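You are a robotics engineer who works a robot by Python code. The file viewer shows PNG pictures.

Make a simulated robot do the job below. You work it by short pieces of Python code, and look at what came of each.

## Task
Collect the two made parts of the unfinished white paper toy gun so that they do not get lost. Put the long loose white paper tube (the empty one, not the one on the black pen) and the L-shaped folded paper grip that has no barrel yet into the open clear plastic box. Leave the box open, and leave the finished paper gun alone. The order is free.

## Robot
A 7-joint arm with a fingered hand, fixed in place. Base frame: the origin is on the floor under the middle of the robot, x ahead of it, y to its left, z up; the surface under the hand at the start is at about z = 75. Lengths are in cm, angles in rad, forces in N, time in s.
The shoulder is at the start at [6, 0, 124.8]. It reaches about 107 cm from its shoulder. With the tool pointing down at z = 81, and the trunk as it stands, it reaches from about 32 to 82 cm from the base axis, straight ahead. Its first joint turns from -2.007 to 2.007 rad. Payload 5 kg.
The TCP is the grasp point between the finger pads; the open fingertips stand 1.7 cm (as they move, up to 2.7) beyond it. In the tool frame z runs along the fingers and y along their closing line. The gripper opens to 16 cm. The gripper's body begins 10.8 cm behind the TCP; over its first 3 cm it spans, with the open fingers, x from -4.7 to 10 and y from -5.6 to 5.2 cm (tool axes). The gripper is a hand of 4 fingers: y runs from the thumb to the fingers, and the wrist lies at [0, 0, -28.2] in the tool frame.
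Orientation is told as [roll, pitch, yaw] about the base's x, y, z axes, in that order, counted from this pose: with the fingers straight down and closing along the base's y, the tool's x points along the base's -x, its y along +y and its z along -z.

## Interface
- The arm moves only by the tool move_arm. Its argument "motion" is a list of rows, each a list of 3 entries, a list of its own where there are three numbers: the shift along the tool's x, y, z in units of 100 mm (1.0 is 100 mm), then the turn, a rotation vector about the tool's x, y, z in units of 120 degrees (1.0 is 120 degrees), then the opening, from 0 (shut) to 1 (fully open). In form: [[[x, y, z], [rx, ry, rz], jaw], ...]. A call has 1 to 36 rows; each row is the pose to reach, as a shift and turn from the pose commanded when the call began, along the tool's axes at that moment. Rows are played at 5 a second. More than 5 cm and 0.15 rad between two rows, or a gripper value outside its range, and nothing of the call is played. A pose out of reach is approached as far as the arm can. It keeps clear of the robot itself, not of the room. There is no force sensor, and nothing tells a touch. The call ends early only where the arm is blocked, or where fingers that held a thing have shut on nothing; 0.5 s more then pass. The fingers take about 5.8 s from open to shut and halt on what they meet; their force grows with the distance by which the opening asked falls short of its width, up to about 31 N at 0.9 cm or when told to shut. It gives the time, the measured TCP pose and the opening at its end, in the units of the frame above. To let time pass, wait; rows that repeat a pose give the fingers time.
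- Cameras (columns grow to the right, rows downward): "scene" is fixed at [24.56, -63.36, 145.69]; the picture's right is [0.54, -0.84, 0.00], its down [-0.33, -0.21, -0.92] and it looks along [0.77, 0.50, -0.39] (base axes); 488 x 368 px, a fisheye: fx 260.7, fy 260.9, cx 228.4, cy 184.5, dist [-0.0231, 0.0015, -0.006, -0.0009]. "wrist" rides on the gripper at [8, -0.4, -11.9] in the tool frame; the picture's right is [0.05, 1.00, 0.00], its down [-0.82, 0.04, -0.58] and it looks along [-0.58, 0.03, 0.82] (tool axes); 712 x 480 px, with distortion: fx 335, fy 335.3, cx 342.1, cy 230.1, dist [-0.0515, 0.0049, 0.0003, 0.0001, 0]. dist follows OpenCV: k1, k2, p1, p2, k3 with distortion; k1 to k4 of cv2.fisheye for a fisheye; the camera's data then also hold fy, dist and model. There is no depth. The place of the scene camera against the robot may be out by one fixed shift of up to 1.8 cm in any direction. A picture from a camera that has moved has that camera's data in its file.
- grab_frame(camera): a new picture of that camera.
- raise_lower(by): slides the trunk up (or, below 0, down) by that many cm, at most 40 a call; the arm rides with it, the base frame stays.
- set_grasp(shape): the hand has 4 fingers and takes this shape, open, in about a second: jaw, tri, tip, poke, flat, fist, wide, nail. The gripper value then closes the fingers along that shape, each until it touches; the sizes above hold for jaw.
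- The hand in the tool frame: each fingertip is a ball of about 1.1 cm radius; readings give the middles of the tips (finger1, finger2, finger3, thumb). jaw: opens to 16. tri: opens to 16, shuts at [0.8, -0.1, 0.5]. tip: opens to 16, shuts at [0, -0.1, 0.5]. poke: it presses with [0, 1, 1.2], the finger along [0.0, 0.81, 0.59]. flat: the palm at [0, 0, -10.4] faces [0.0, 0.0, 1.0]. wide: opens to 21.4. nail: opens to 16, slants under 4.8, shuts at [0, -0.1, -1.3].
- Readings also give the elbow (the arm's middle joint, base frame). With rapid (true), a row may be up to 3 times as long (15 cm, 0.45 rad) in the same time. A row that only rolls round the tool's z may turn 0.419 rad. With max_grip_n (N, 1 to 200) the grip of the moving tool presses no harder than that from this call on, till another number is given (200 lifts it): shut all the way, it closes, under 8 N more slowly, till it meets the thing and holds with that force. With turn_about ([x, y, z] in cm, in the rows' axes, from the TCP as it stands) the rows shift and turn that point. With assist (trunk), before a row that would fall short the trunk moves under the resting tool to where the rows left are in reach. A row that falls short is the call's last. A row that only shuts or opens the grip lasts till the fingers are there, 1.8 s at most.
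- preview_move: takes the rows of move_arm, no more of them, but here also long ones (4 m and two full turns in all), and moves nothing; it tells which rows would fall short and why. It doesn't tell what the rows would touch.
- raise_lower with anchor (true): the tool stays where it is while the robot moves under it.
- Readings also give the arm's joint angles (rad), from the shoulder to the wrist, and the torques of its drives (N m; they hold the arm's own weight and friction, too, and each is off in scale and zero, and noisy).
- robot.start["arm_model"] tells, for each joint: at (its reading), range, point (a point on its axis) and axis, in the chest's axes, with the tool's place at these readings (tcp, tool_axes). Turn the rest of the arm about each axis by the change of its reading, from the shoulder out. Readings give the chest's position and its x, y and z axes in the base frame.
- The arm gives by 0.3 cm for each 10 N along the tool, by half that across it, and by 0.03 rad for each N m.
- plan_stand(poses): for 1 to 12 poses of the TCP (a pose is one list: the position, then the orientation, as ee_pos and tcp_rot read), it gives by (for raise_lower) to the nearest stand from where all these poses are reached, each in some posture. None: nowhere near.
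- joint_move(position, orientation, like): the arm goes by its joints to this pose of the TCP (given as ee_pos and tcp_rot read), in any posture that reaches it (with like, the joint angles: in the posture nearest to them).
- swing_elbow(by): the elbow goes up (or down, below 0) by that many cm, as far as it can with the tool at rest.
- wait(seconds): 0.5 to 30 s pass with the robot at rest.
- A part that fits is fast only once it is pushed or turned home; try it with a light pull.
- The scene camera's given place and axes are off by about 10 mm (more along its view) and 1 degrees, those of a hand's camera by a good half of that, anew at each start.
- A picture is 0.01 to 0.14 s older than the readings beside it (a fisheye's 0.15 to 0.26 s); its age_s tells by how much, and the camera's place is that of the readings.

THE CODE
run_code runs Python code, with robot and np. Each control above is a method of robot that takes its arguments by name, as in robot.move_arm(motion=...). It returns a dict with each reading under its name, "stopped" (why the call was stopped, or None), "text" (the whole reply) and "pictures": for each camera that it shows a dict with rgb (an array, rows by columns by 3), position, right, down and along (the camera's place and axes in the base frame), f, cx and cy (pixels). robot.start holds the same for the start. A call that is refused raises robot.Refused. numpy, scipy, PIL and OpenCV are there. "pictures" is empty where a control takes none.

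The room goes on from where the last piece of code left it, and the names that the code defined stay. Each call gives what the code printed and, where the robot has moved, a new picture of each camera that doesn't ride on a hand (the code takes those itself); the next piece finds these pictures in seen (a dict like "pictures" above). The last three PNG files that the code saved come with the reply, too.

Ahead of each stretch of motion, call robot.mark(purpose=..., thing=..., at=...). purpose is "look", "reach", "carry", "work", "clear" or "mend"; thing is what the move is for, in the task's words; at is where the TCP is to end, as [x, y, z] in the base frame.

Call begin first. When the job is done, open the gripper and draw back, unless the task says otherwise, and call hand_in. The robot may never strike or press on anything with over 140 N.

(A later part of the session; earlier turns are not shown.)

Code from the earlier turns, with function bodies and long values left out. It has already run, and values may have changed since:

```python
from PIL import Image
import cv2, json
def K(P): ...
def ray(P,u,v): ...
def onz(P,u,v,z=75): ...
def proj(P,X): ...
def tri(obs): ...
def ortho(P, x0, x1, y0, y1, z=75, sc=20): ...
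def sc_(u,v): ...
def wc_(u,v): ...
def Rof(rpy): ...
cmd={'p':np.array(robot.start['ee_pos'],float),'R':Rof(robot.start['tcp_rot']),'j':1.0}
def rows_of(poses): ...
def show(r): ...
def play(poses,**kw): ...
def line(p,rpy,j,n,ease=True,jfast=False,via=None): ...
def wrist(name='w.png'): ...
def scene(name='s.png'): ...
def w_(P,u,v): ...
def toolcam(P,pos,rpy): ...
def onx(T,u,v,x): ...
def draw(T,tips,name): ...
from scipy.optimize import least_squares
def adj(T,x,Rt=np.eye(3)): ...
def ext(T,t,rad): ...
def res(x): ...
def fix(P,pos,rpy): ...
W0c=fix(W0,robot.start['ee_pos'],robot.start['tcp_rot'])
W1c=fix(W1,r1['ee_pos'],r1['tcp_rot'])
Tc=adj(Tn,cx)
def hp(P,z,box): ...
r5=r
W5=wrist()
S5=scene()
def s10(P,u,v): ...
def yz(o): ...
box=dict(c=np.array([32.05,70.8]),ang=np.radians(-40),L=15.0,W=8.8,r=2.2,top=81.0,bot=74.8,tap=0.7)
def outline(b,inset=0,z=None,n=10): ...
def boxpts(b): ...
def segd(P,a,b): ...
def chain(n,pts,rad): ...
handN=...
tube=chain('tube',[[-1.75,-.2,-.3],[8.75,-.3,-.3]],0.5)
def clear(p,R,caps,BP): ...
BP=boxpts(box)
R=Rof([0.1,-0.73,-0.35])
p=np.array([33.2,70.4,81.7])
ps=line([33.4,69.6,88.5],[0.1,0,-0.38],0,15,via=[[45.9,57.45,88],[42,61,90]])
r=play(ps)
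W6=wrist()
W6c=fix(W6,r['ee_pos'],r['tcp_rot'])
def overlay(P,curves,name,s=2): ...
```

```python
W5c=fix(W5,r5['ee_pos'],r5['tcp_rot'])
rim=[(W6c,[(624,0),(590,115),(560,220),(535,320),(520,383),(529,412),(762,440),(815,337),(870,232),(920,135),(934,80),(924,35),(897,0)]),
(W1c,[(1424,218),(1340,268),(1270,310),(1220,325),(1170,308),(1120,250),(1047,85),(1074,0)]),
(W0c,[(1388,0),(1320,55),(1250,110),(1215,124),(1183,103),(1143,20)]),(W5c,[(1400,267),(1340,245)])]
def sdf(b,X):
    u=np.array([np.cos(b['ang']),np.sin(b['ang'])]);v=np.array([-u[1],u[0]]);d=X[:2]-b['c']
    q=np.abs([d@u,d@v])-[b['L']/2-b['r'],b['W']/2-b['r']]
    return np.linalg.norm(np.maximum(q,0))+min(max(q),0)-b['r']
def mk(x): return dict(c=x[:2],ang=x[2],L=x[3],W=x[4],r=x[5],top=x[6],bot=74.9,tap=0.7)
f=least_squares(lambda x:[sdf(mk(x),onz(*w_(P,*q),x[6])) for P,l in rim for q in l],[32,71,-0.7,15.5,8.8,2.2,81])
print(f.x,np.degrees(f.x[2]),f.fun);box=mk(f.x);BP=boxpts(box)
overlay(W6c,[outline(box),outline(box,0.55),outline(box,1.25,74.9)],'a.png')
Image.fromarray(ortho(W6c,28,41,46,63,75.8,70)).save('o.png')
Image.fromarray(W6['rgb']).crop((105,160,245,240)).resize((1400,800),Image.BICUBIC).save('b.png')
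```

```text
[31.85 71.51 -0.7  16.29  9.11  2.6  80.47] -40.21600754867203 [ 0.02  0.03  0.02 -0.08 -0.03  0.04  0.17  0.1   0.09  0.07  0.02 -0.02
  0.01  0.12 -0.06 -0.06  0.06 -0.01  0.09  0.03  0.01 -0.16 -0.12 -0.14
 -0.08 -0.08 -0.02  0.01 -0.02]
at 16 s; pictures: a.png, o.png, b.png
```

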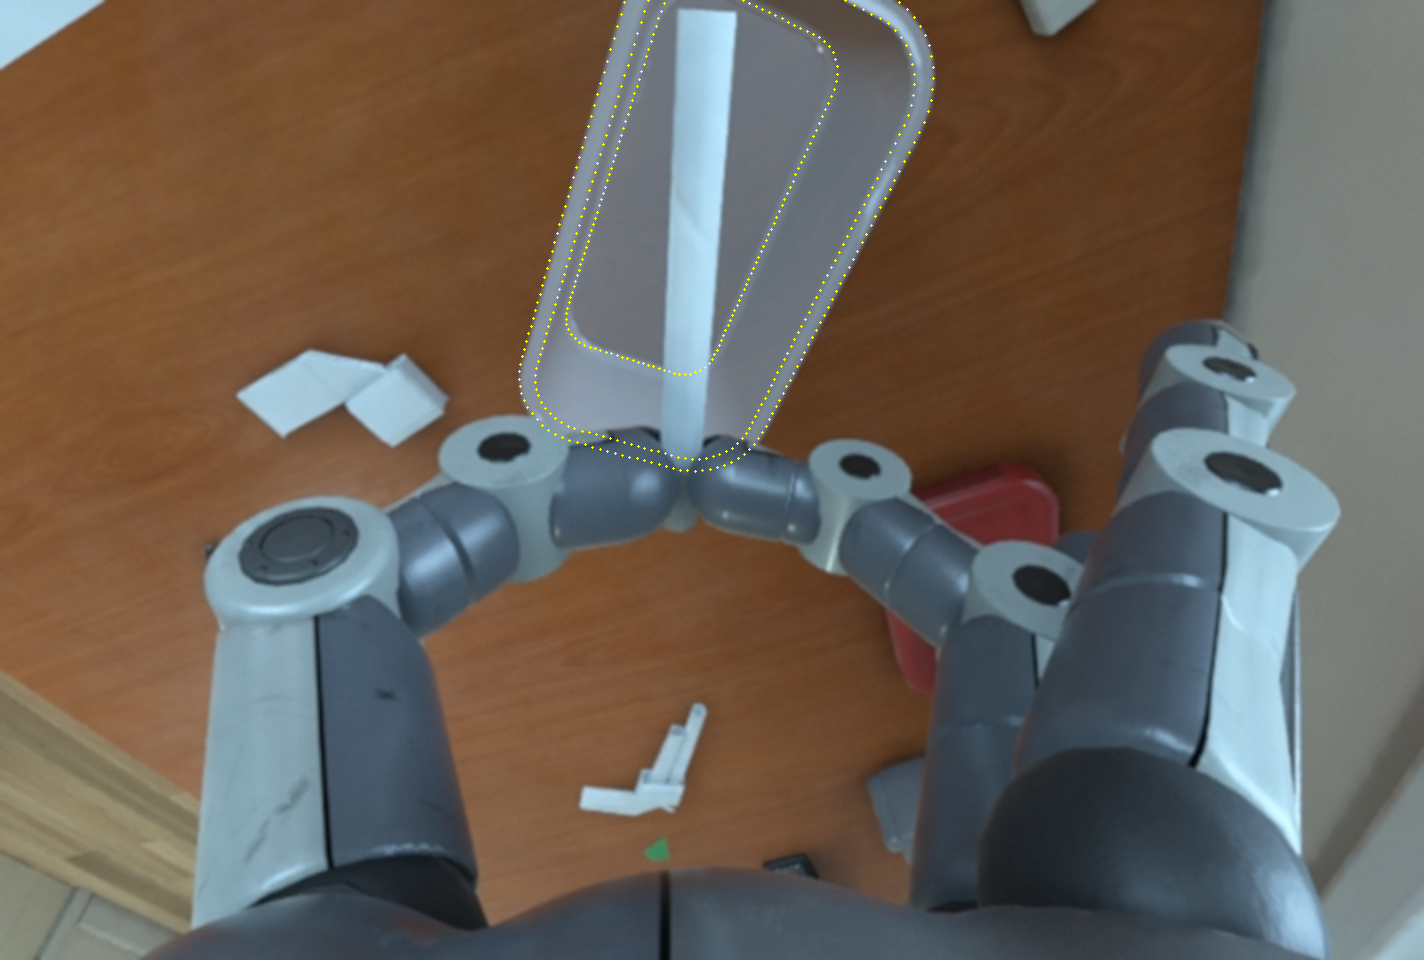

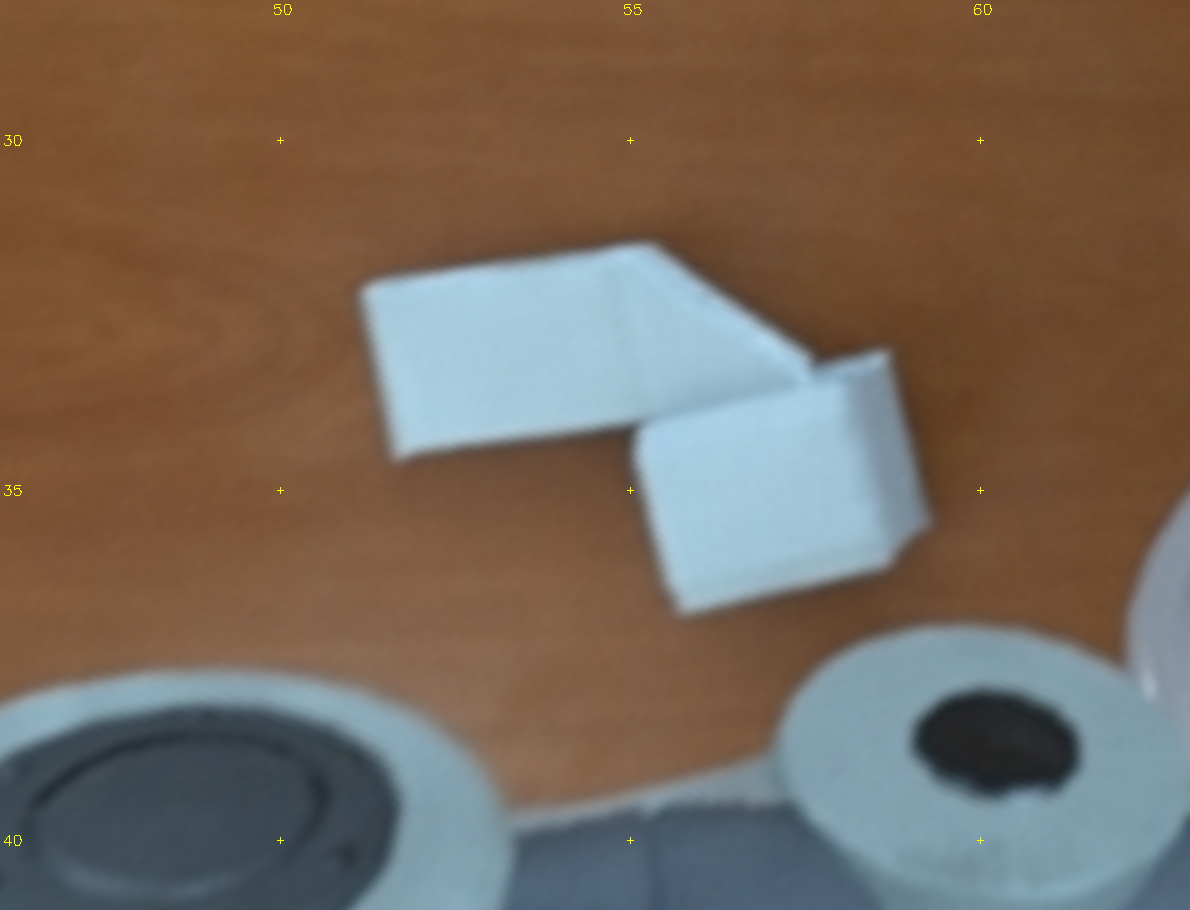

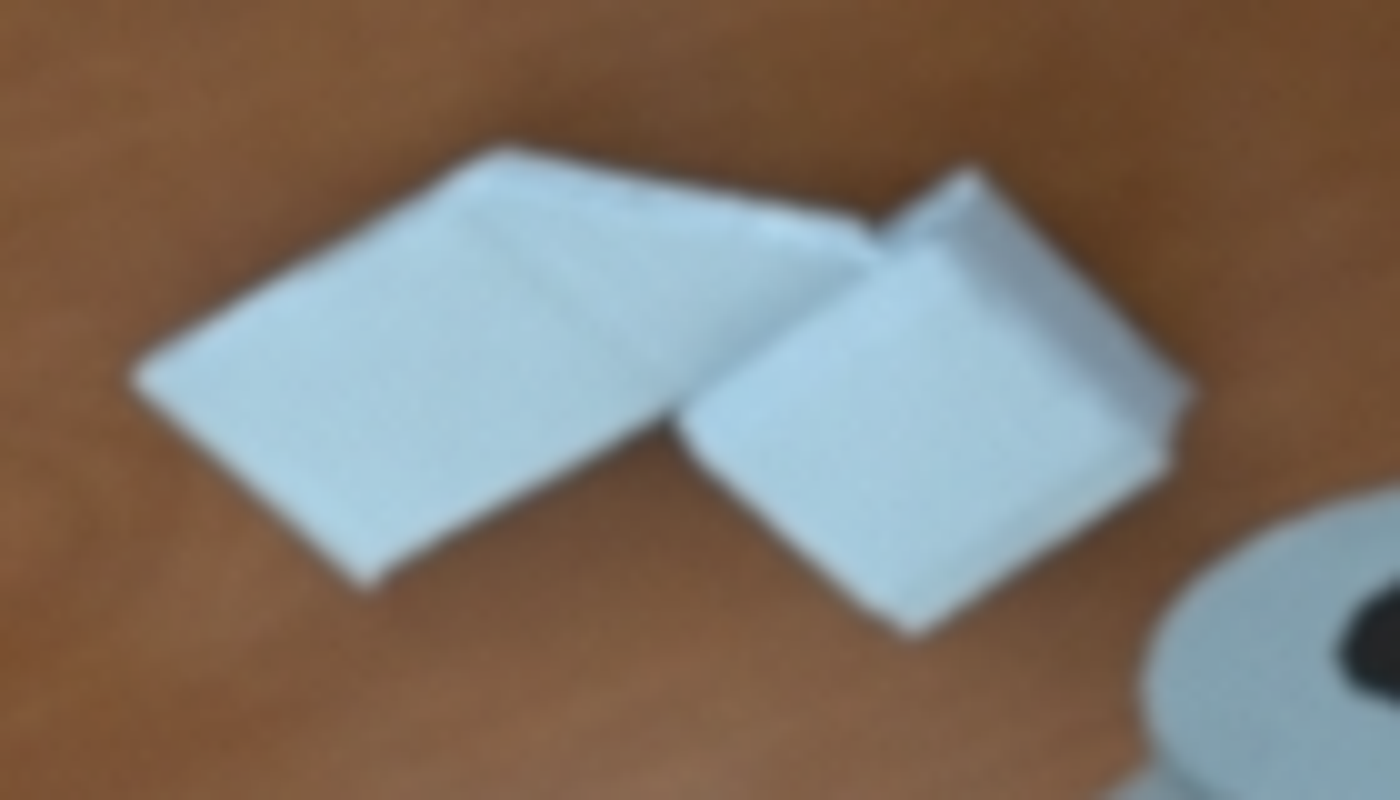

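```python
box['top']=80.7;BP=boxpts(box)
handO=chain('tho',[[0,-2.2,-1.3],[0,-4.4,-2.0],[0,-6.6,-5.5]],1.35)+chain('f2o',[[0,1.9,-1.22],[0,4.2,-1.85],[0,6.3,-5.4]],1.15)
from scipy.optimize import minimize
def ev(x):
    p=x[:3];R=Rof(x[3:]);
    ch=[segd(BP,p+R@a,p+R@b)-rad for n,a,b,rad in handN+handO]
    A,B=p+R@tube[0][1],p+R@tube[0][2];d=(A-B)[:2];d/=np.linalg.norm(d);E=B[:2]+10.5*d
    low=B[2]-0.5*np.cos(x[4])
    return ch,-sdf(box,B)-1.75,-sdf(box,E)-1.75,low,np.linalg.norm(p-28.2*R[:,2]-[5.9,0,124.8])
def cons(x):
    ch,a,b,low,wd=ev(x);return np.r_[np.array(ch)-0.5,a-0.9,b-0.8,75.2-low,low-75.1,77.2-wd]
o=minimize(lambda x:x[2]+0.5*x[4]**2+x[3]**2,[33.2,71,81.3,0.1,-0.73,-0.38],constraints={'type':'ineq','fun':cons},method='SLSQP')
print(o.x,o.success,cons(o.x));xT=o.x
ps=line(xT[:3],xT[3:],0,14,via=[[xT[0],xT[1],88]])
for p,R,j in ps:
    c=clear(p,R,handN+tube,BP);k=min(c,key=lambda k:c[k][0]);print(p,k,c[k][0],c['tube0'][0],c['cam0'][1],np.linalg.norm(p-28.2*R[:,2]-[5.9,0,124.8]).round(1))
print(robot.preview_move(motion=rows_of(ps))['text'])
```

```text
[33.39 71.05 81.73  0.17 -0.81 -0.33] True [ 0.23  0.23  2.71  1.23  1.23  3.6   1.25  0.95  1.89  5.39  5.38  6.25
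  3.82  0.    0.01  1.1   1.17  0.   -0.   -0.    0.1  -0.  ]
[33.4  69.72 88.45] tube0 7.22 7.22 98.72 72.5
[33.4  69.87 88.34] tube0 6.73 6.73 98.18 72.6
[33.4  70.04 88.17] tube0 6.09 6.09 97.45 72.7
[33.4  70.22 87.92] tube0 5.32 5.32 96.52 72.8
[33.4  70.39 87.57] tube0 4.42 4.42 95.39 73.0
[33.4  70.55 87.11] tube0 3.43 3.43 94.06 73.3
[33.4  70.69 86.56] tube0 2.4 2.4 92.56 73.6
[33.39 70.81 85.91] tube0 1.48 1.48 90.93 74.1
[33.39 70.9  85.19] tube0 1.06 1.06 89.22 74.6
[33.39 70.97 84.42] tube0 1.05 1.05 87.48 75.1
[33.39 71.01 83.65] tube0 1.03 1.03 85.79 75.7
[33.39 71.04 82.91] tube0 1.01 1.01 84.23 76.3
[33.39 71.05 82.25] tube0 0.99 0.99 82.87 76.8
[33.39 71.05 81.73] th0 0.73 0.97 81.8 77.2
every row is in reach
fingertips at the last pose, as now bent (base frame): [[33.6, 82.4, 80.9], [32.8, 72.2, 82.6], [37.5, 81.0, 85.3], [32.1, 69.7, 82.5]]
at 16 s; pictures: scene
```

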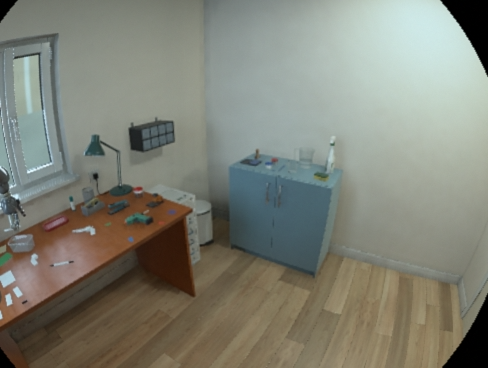

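```python
def cons2(x):
    ch,a,b,low,wd=ev(x);return np.r_[np.array(ch)-0.45,a-0.9,b-0.8,low-75.15,77.4-wd,x[4]+0.68]
o=minimize(lambda x:ev(x)[3]+x[3]**2,xT,constraints={'type':'ineq','fun':cons2},method='SLSQP')
print(o.x,o.success,cons2(o.x));xT=o.x
ps=line(xT[:3],xT[3:],0,13,via=[[xT[0],xT[1],88]])
m=min(min(v[0] for v in clear(p,R,handN+tube,BP).values()) for p,R,j in ps);print(m)
t=robot.preview_move(motion=rows_of(ps))['text'];print(t)
assert m>0.4 and t.startswith('every') and cons2(xT).min()>-0.05
robot.mark(purpose='carry',thing='long loose white paper tube',at=[float(v) for v in xT[:3]])
r=play(ps)
r7=r;W7=wrist();S7=scene();W7c=fix(W7,r['ee_pos'],r['tcp_rot'])
overlay(W7c,[outline(box),outline(box,1.25,74.9)],'a.png');
```

```text
[34.12 70.8  81.32  0.11 -0.68 -0.33] True [ 0.31  0.31  2.77  0.78  0.79  3.52  1.73  1.29  2.14  5.35  5.32  6.07
  3.97  0.    0.    0.64  0.82  0.   -0.    0.48 -0.    0.  ]
0.76
every row is in reach
fingertips at the last pose, as now bent (base frame): [[34.7, 82.1, 80.5], [33.7, 71.9, 82.3], [39.1, 80.6, 84.3], [32.9, 69.5, 82.2]]
stopped None
time_s 19.6
ee_pos [34.24, 70.75, 81.23]
tcp_rot [0.11, -0.682, -0.331]
opening 0.19
fingertips [[3.03, 10.9, -0.18], [0.02, 1.01, -1.22], [-3.04, 10.93, -0.2], [-0.01, -1.47, -1.39]]
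joint angles [-1.548, 1.632, -0.473, 0.501, -0.604, 1.321, 0.019]
joint torques [-0.32, -28.7, -5.16, -8.41, -0.95, -0.23, 0.02]
elbow [8.76, 38.37, 119.0]
chest position [-0.11, -0.03, 124.79]
at 20 s; pictures: scene, w.png, s.png, a.png
```

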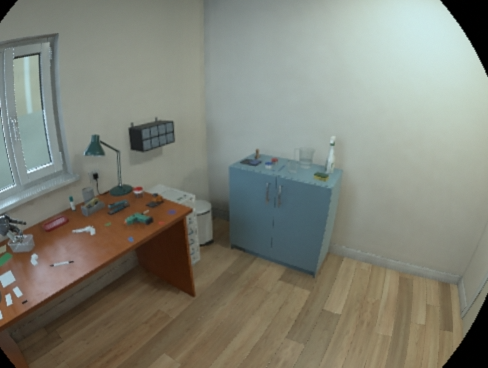

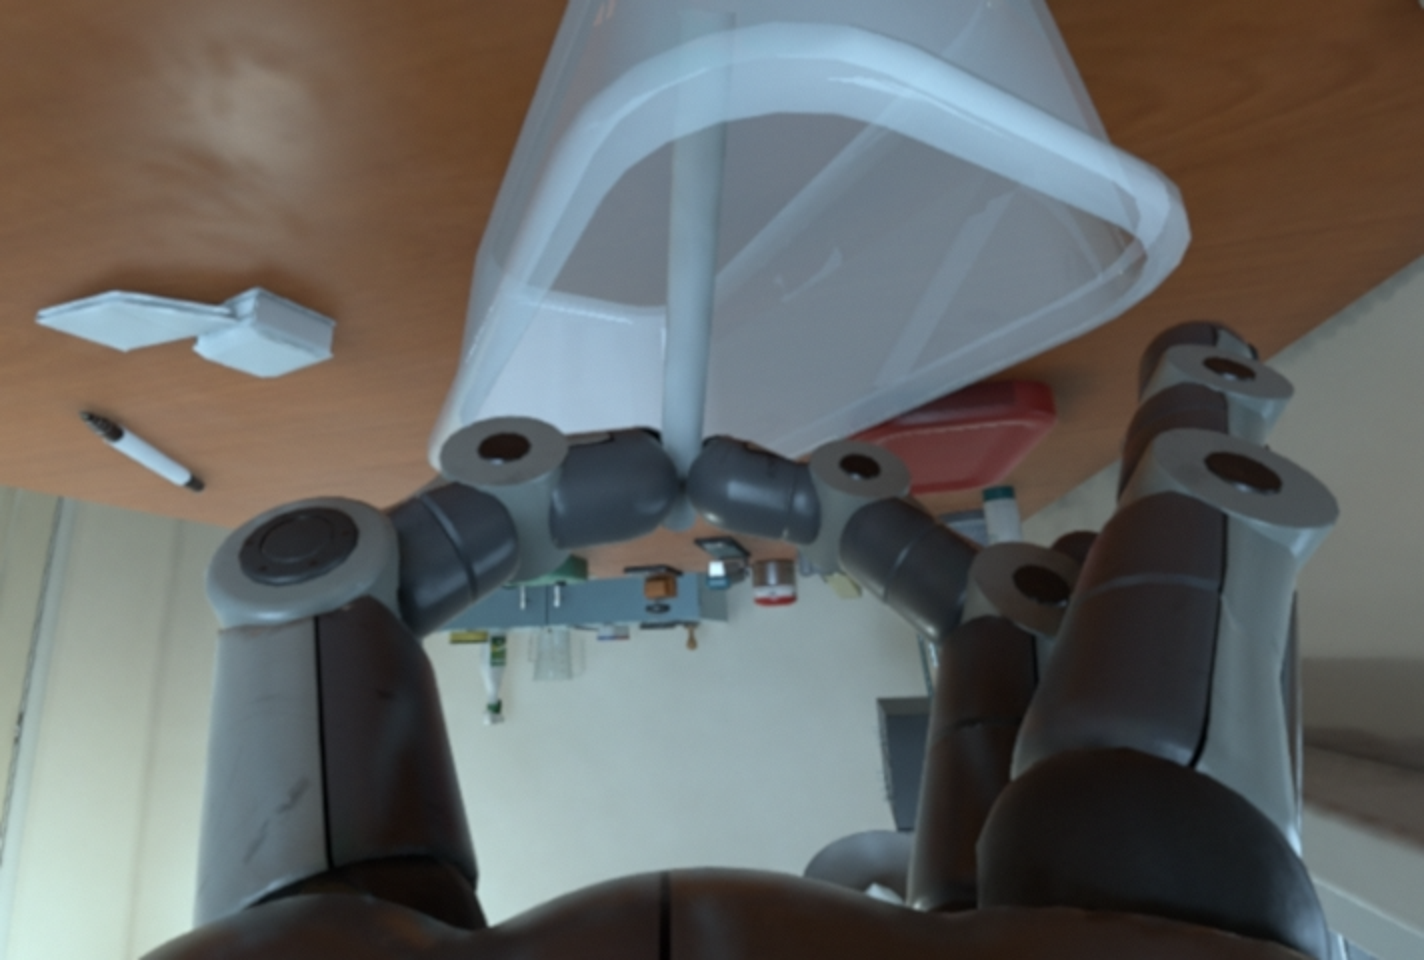

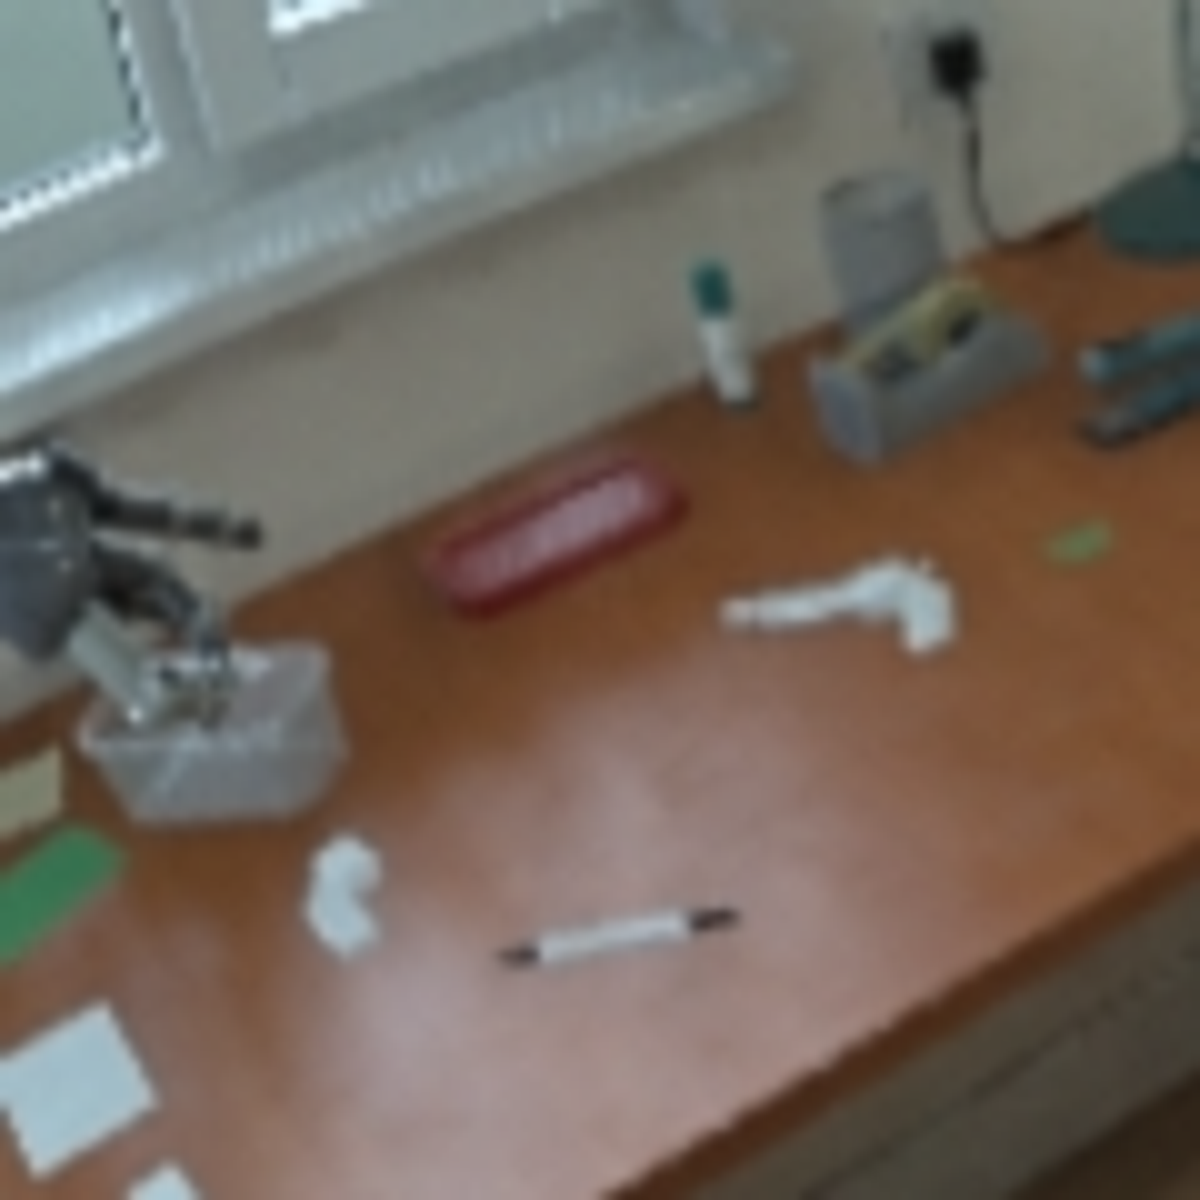

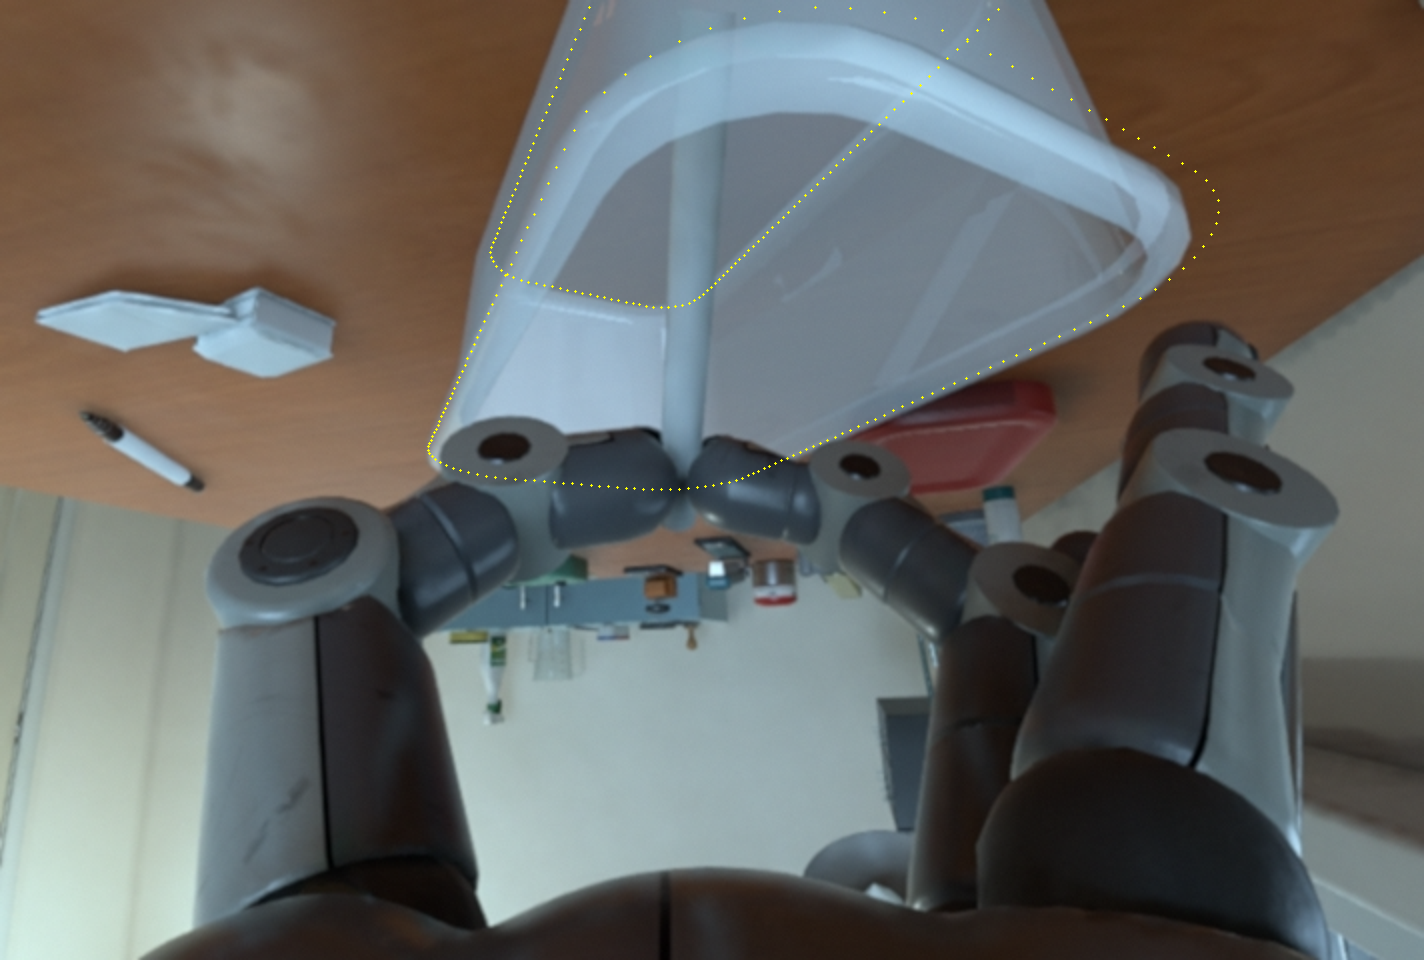

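```python
robot.mark(purpose='clear',thing='long loose white paper tube',at=[float(v) for v in xT[:3]])
r=play([(cmd['p'],cmd['R'],1.8/16)])
r8=r;W8=wrist();S8=scene();W8c=fix(W8,r['ee_pos'],r['tcp_rot'])
Image.fromarray(W8['rgb']).crop((10,130,180,205)).resize((1700,750),Image.BICUBIC).save('b.png')
```

```text
stopped None
time_s 21.1
ee_pos [34.24, 70.74, 81.26]
tcp_rot [0.11, -0.683, -0.335]
opening 1.71
fingertips [[3.0, 11.99, -0.93], [0.07, 1.86, -1.13], [-3.03, 11.54, -0.65], [-0.06, -2.16, -1.37]]
joint angles [-1.548, 1.632, -0.473, 0.501, -0.604, 1.321, 0.019]
joint torques [-0.65, -29.78, -4.8, -9.15, -0.77, -0.12, -0.1]
elbow [8.62, 38.52, 118.82]
chest position [-0.11, -0.04, 124.79]
at 21 s; pictures: scene, w.png, s.png, b.png
```

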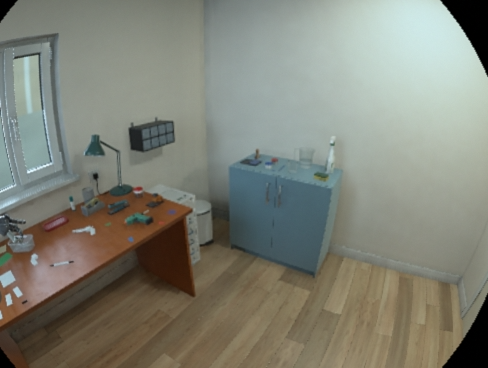

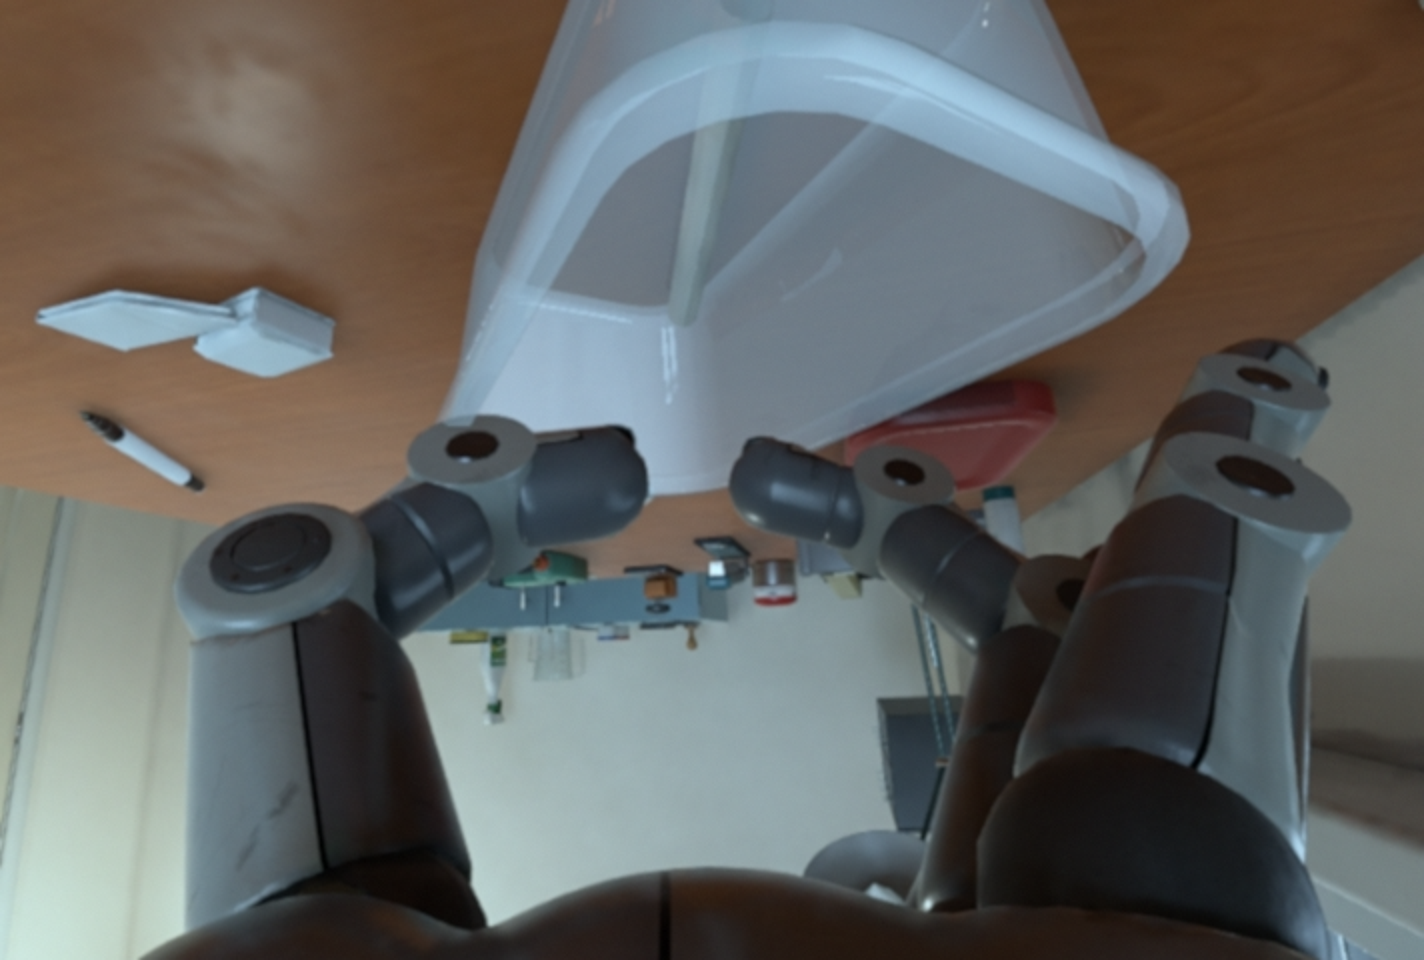

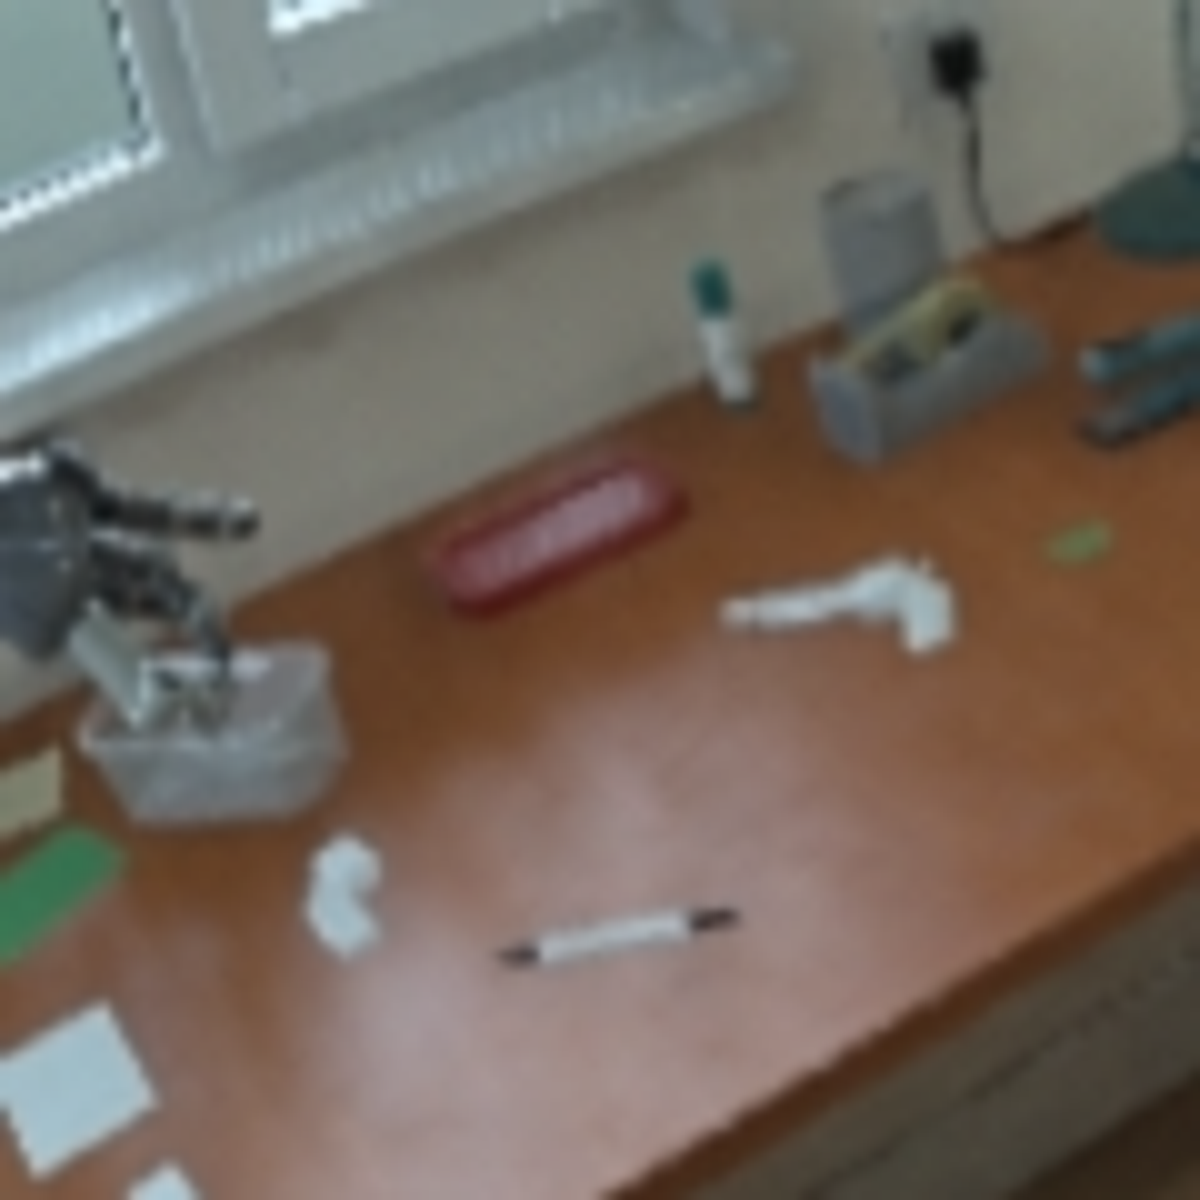

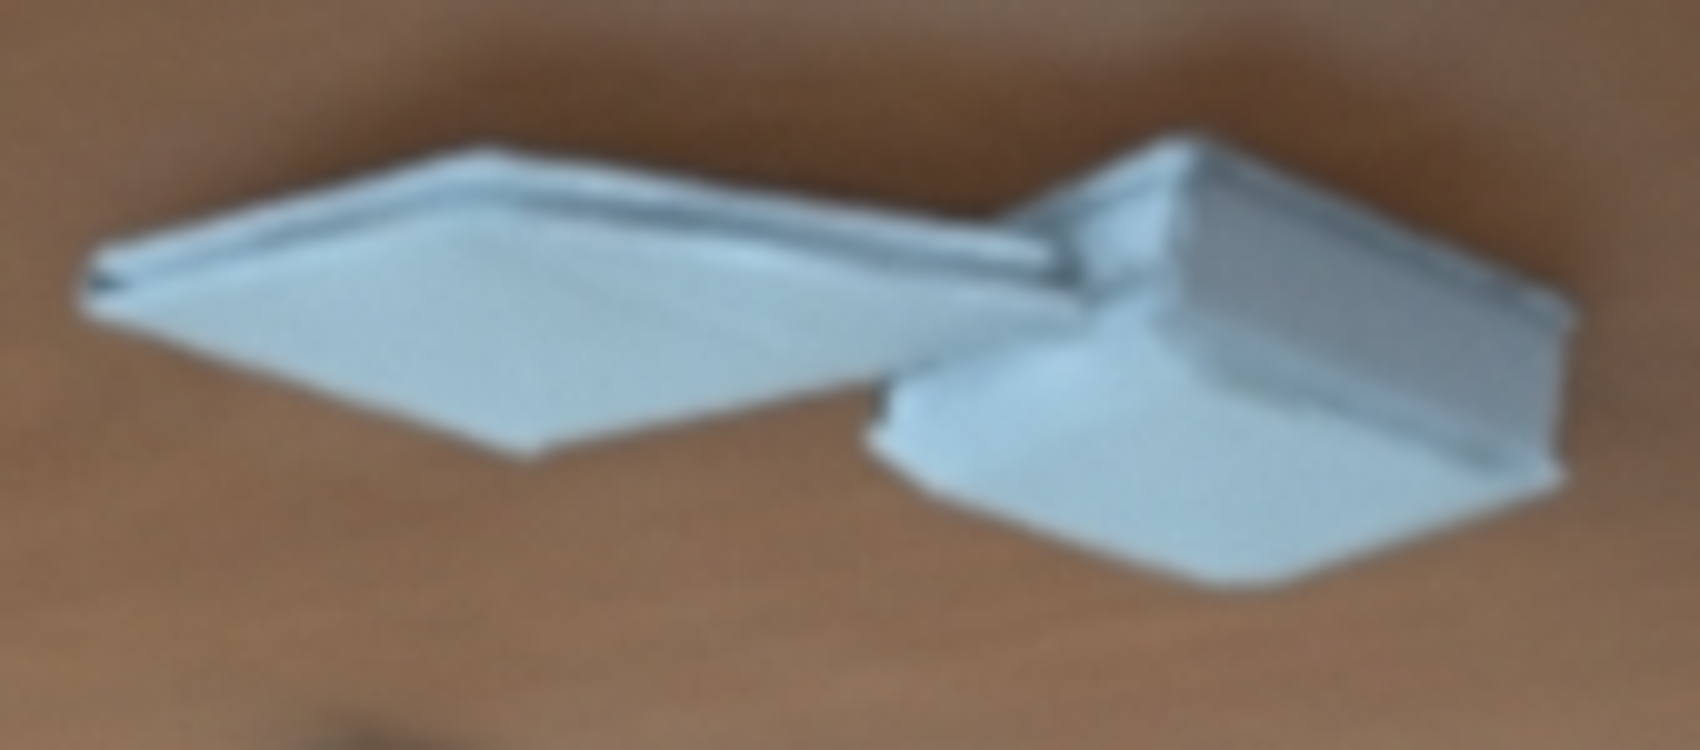

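```python
def c6(u,v): return (W6c,105+(u+.5)/10-.5,160+(v+.5)/10-.5)
def c8(u,v): return (W8c,10+(u+.5)/10-.5,130+(v+.5)/10-.5)
G={}
for n,a,b in [('butt-x top',(130,380),(80,305)),('butt+x top',(365,595),(525,462)),('fold bot',(510,145),(485,148)),('head+y-x bot',(975,165),(1190,132)),('head+y+x bot',(1198,392),(1580,315)),('head+y+x top',(1172,465),(1567,480)),('head-y+x top',(915,640),(1260,590)),('head-y-x top',(675,425),(865,440)),('head+y-x top',(940,250),(1160,320)),('neck bot',(858,218),(1050,240))]:
    G[n],e=tri([c6(*a),c8(*b)]);print(n,G[n],e)
print(tri([c6(1172,465),c8(1567,480),w_(W1c,757,70),w_(W0c,998,10)]))
print(tri([w_(W8c,81,412),w_(W0c,706,42),w_(W1c,208,148),w_(W5c,92,52)]))
print('tube',onz(*w_(W8c,747,3),75.4),onz(*w_(W8c,683,312),75.4))
```

```text
butt-x top [32.18 50.95 75.56] [0.01, 0.01]
butt+x top [34.67 51.42 75.6 ] [0.03, 0.03]
fold bot [31.5  55.28 75.67] [0.02, 0.02]
head+y-x bot [33.17 58.43 75.26] [0.01, 0.01]
head+y+x bot [35.72 59.03 75.29] [0.04, 0.04]
head+y+x top [35.78 59.01 76.41] [0.03, 0.03]
head-y+x top [36.42 56.09 76.5 ] [0.08, 0.08]
head-y-x top [33.92 55.43 76.4 ] [0.03, 0.03]
head+y-x top [33.34 58.29 76.35] [0.04, 0.04]
neck bot [33.05 57.62 75.87] [0.01, 0.01]
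(array([35.94, 58.75, 76.16]), [0.14, 0.13, 0.04, 0.13])
(array([38.48, 43.74, 75.31]), [0.17, 0.2, 0.04, 0.23])
tube [28.08 73.35 75.4 ] [38.25 69.84 75.4 ]
at 21 s; pictures: none, as the robot has not moved
```

```python
ps=line([33.2,52.65,77.5],[0,0,np.radians(-80)],3.5/16,22,via=[[34.2,70,90],[33.2,53,93]])
handW=handO+chain('f1',[[3,12.4,-1.4],[3,10.5,-3.4],[3,7.7,-6.5],[3,2.5,-12]],1.15)+chain('thw',[[0,-3.1,-1.3],[0,-5.3,-2.0],[0,-7.2,-5.7]],1.4)
for p,R,j in ps:
    c=clear(p,R,handN+handW,BP);k=min(c,key=lambda k:c[k][0]);print(p,k,c[k][0],min(v[1] for v in c.values()),np.linalg.norm(p-28.2*R[:,2]-[5.9,0,124.8]).round(1))
m=min(min(v[0] for v in clear(p,R,handN+handO,BP).values()) for p,R,j in ps)
t=robot.preview_move(motion=rows_of(ps))['text'];print(m,t)
assert m>0.8 and t.startswith('every')
robot.mark(purpose='reach',thing='L-shaped folded paper grip',at=[33.2,52.65,74.9])
r=play(ps)
r9=r;W9=wrist();W9c=fix(W9,r['ee_pos'],r['tcp_rot'])
Image.fromarray(ortho(W9c,28,41,46,63,75.4,70)).save('o.png')
```

```text
[34.12 70.71 81.98] thw0 0.82 81.26 77.3
[34.12 70.51 82.75] thw0 1.54 82.06 77.1
[34.11 70.18 83.59] thw0 2.32 82.89 76.8
[34.1  69.68 84.48] thw0 3.13 83.77 76.4
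[34.07 68.99 85.37] thw0 3.96 84.65 75.8
[34.03 68.12 86.21] thw0 4.8 85.5 75.0
[33.98 67.07 86.98] thw0 5.61 86.26 74.1
[33.92 65.85 87.62] thw0 6.41 86.92 73.0
[33.85 64.49 88.1 ] tho0 7.11 87.42 71.8
[33.77 63.05 88.4 ] th0 7.72 87.74 70.5
[33.69 61.56 88.48] f20 8.04 87.85 69.1
[33.61 60.07 88.32] f2o0 8.22 87.73 67.8
[33.53 58.64 87.93] f2o0 8.37 87.38 66.5
[33.45 57.3  87.29] f10 8.2 86.79 65.3
[33.39 56.11 86.43] f10 7.99 85.98 64.2
[33.33 55.09 85.36] f10 7.88 84.97 63.4
[33.28 54.26 84.13] f10 7.88 83.79 62.7
[33.25 53.61 82.78] f10 7.94 82.5 62.3
[33.22 53.16 81.37] f10 7.91 81.03 62.1
[33.21 52.87 79.98] f11 7.88 79.4 62.0
[33.2  52.71 78.66] f11 7.85 77.88 62.1
[33.2  52.65 77.5 ] f11 7.81 76.55 62.3
1.07 every row is in reach
fingertips at the last pose, as now bent (base frame): [[44.5, 57.7, 78.5], [35.1, 53.0, 78.6], [45.2, 51.7, 78.1], [31.1, 52.3, 78.8]]
stopped None
time_s 26.0
ee_pos [33.11, 52.74, 77.55]
tcp_rot [-0.001, -0.001, -1.399]
opening 3.39
fingertips [[2.97, 12.51, -1.47], [0.01, 2.82, -1.21], [-2.98, 12.48, -1.45], [-0.03, -2.97, -1.41]]
joint angles [-1.216, 1.134, -0.169, 1.504, 0.145, 0.614, 0.552]
joint torques [0.01, -25.94, -2.69, -6.11, 0.22, -0.28, -0.07]
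elbow [19.09, 34.2, 137.59]
chest position [-0.01, 0.01, 124.92]
at 26 s; pictures: scene, w.png, o.png
```

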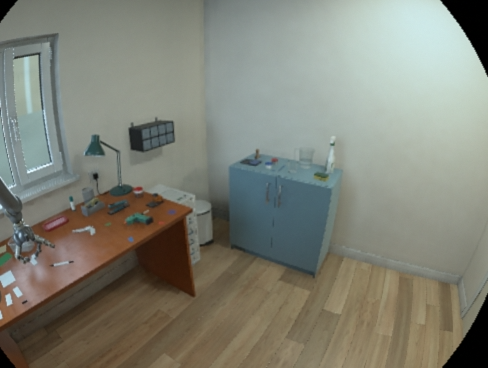

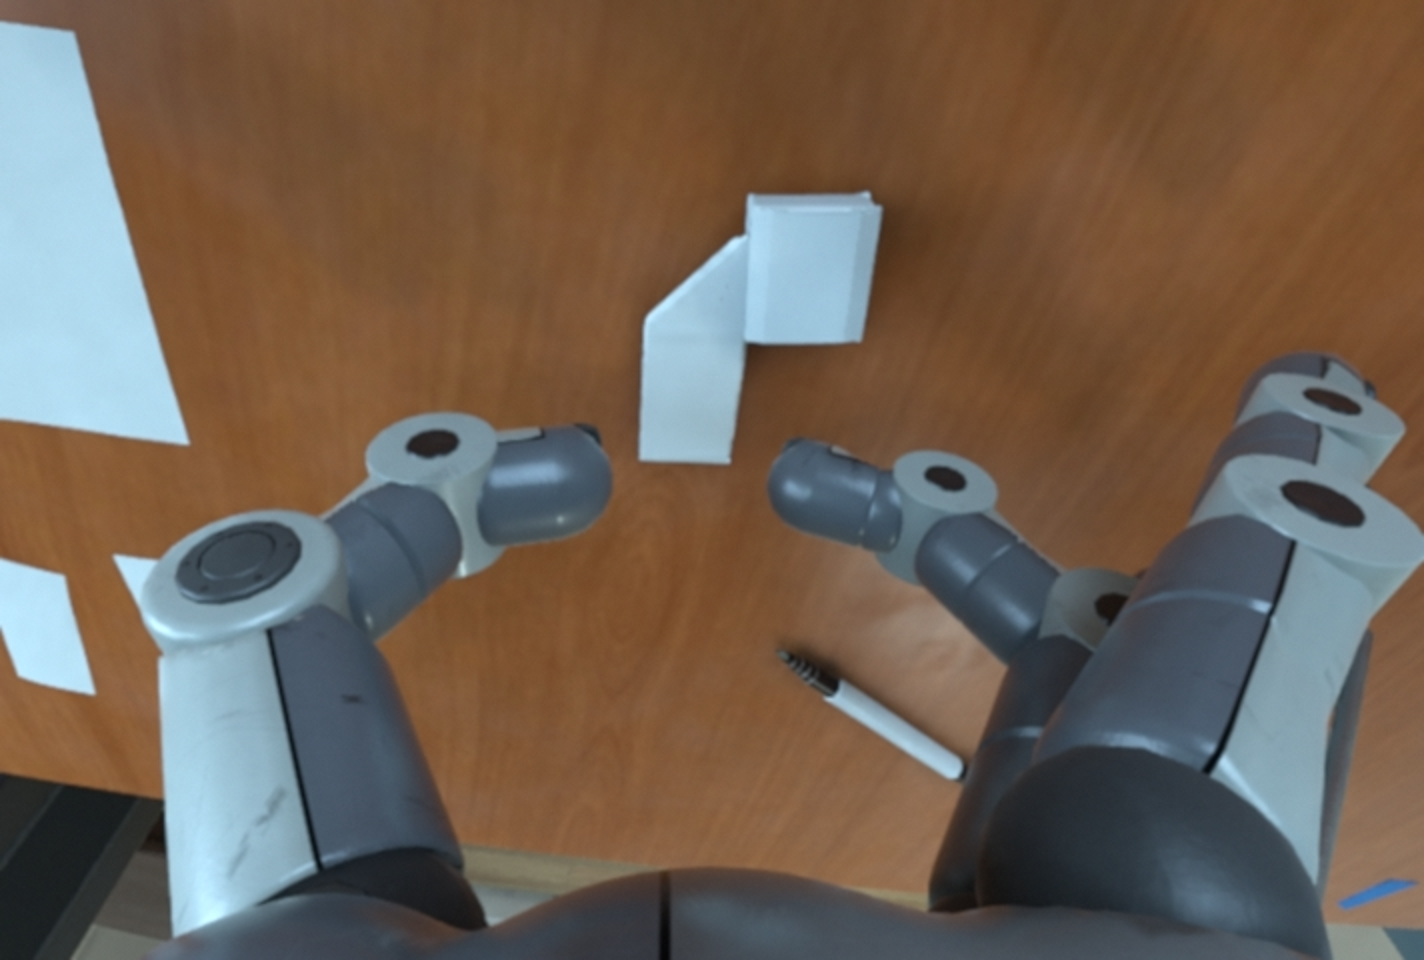

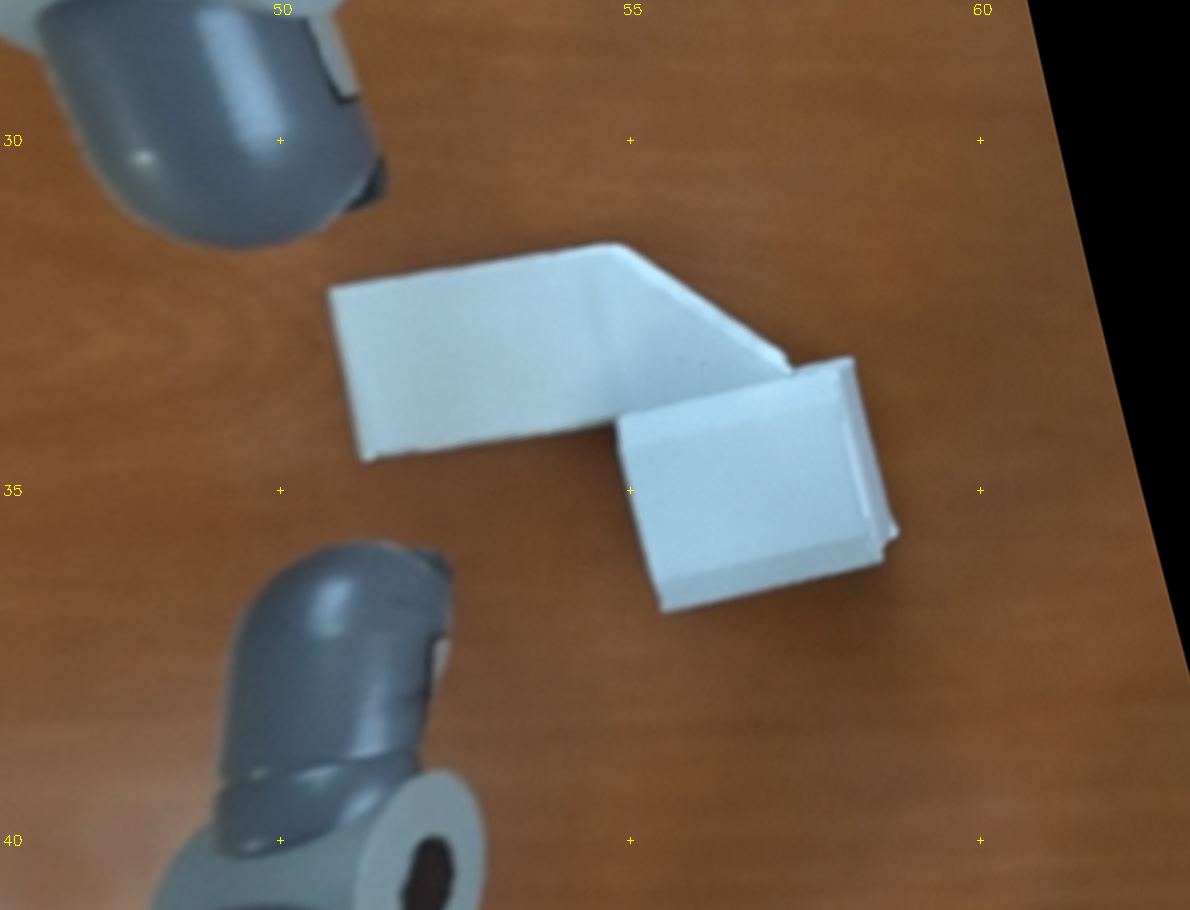

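```python
r=play(line([33.25,52.35,74.8],[0,0,np.radians(-80.6)],3.5/16,6))
tq=lambda r: r['joint torques'][1]
if tq(r)<-24.3:
    r=play([(np.array([33.25,52.35,74.62]),cmd['R'],3.5/16)])
touched=tq(r)>=-24.3;print('touched',touched)
if touched: r=play([(cmd['p'],cmd['R'],0.0)]*2,max_grip_n=5)
r10=r;W10=wrist()
Image.fromarray(W10['rgb']).crop((230,70,470,300)).resize((1200,1150),Image.BICUBIC).save('a.png')
```

```text
stopped None
time_s 27.5
ee_pos [33.38, 52.4, 74.92]
tcp_rot [-0.001, -0.002, -1.407]
opening 3.46
fingertips [[2.97, 12.51, -1.47], [0.01, 2.82, -1.21], [-2.98, 12.48, -1.45], [-0.03, -2.97, -1.41]]
joint angles [-1.206, 1.19, -0.161, 1.473, 0.159, 0.585, 0.56]
joint torques [-1.51, -24.35, -2.0, -5.04, 0.2, -0.16, -0.15]
elbow [19.98, 34.77, 136.02]
chest position [0.01, 0.0, 124.92]
stopped None
time_s 28.1
ee_pos [33.35, 52.39, 74.9]
tcp_rot [0.0, -0.001, -1.407]
opening 3.49
fingertips [[2.97, 12.51, -1.47], [0.01, 2.82, -1.21], [-2.98, 12.48, -1.45], [-0.03, -2.97, -1.41]]
joint angles [-1.206, 1.19, -0.161, 1.475, 0.161, 0.581, 0.56]
joint torques [-0.56, -23.54, -1.62, -5.23, 0.2, -0.2, -0.19]
elbow [19.98, 34.77, 136.02]
chest position [0.0, -0.03, 124.93]
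touched True
stopped None
time_s 30.0
ee_pos [33.57, 52.35, 74.93]
tcp_rot [0.016, 0.0, -1.409]
opening 1.79
fingertips [[2.96, 11.62, -0.77], [0.05, 1.82, -1.32], [-3.0, 11.58, -0.76], [0.04, -2.37, -1.39]]
joint angles [-1.215, 1.187, -0.168, 1.482, 0.162, 0.565, 0.572]
joint torques [-2.4, -22.68, -0.4, -3.72, 0.59, 0.42, -0.11]
elbow [19.74, 34.66, 135.94]
chest position [-0.01, -0.04, 124.92]
at 30 s; pictures: scene, w.png, a.png
```

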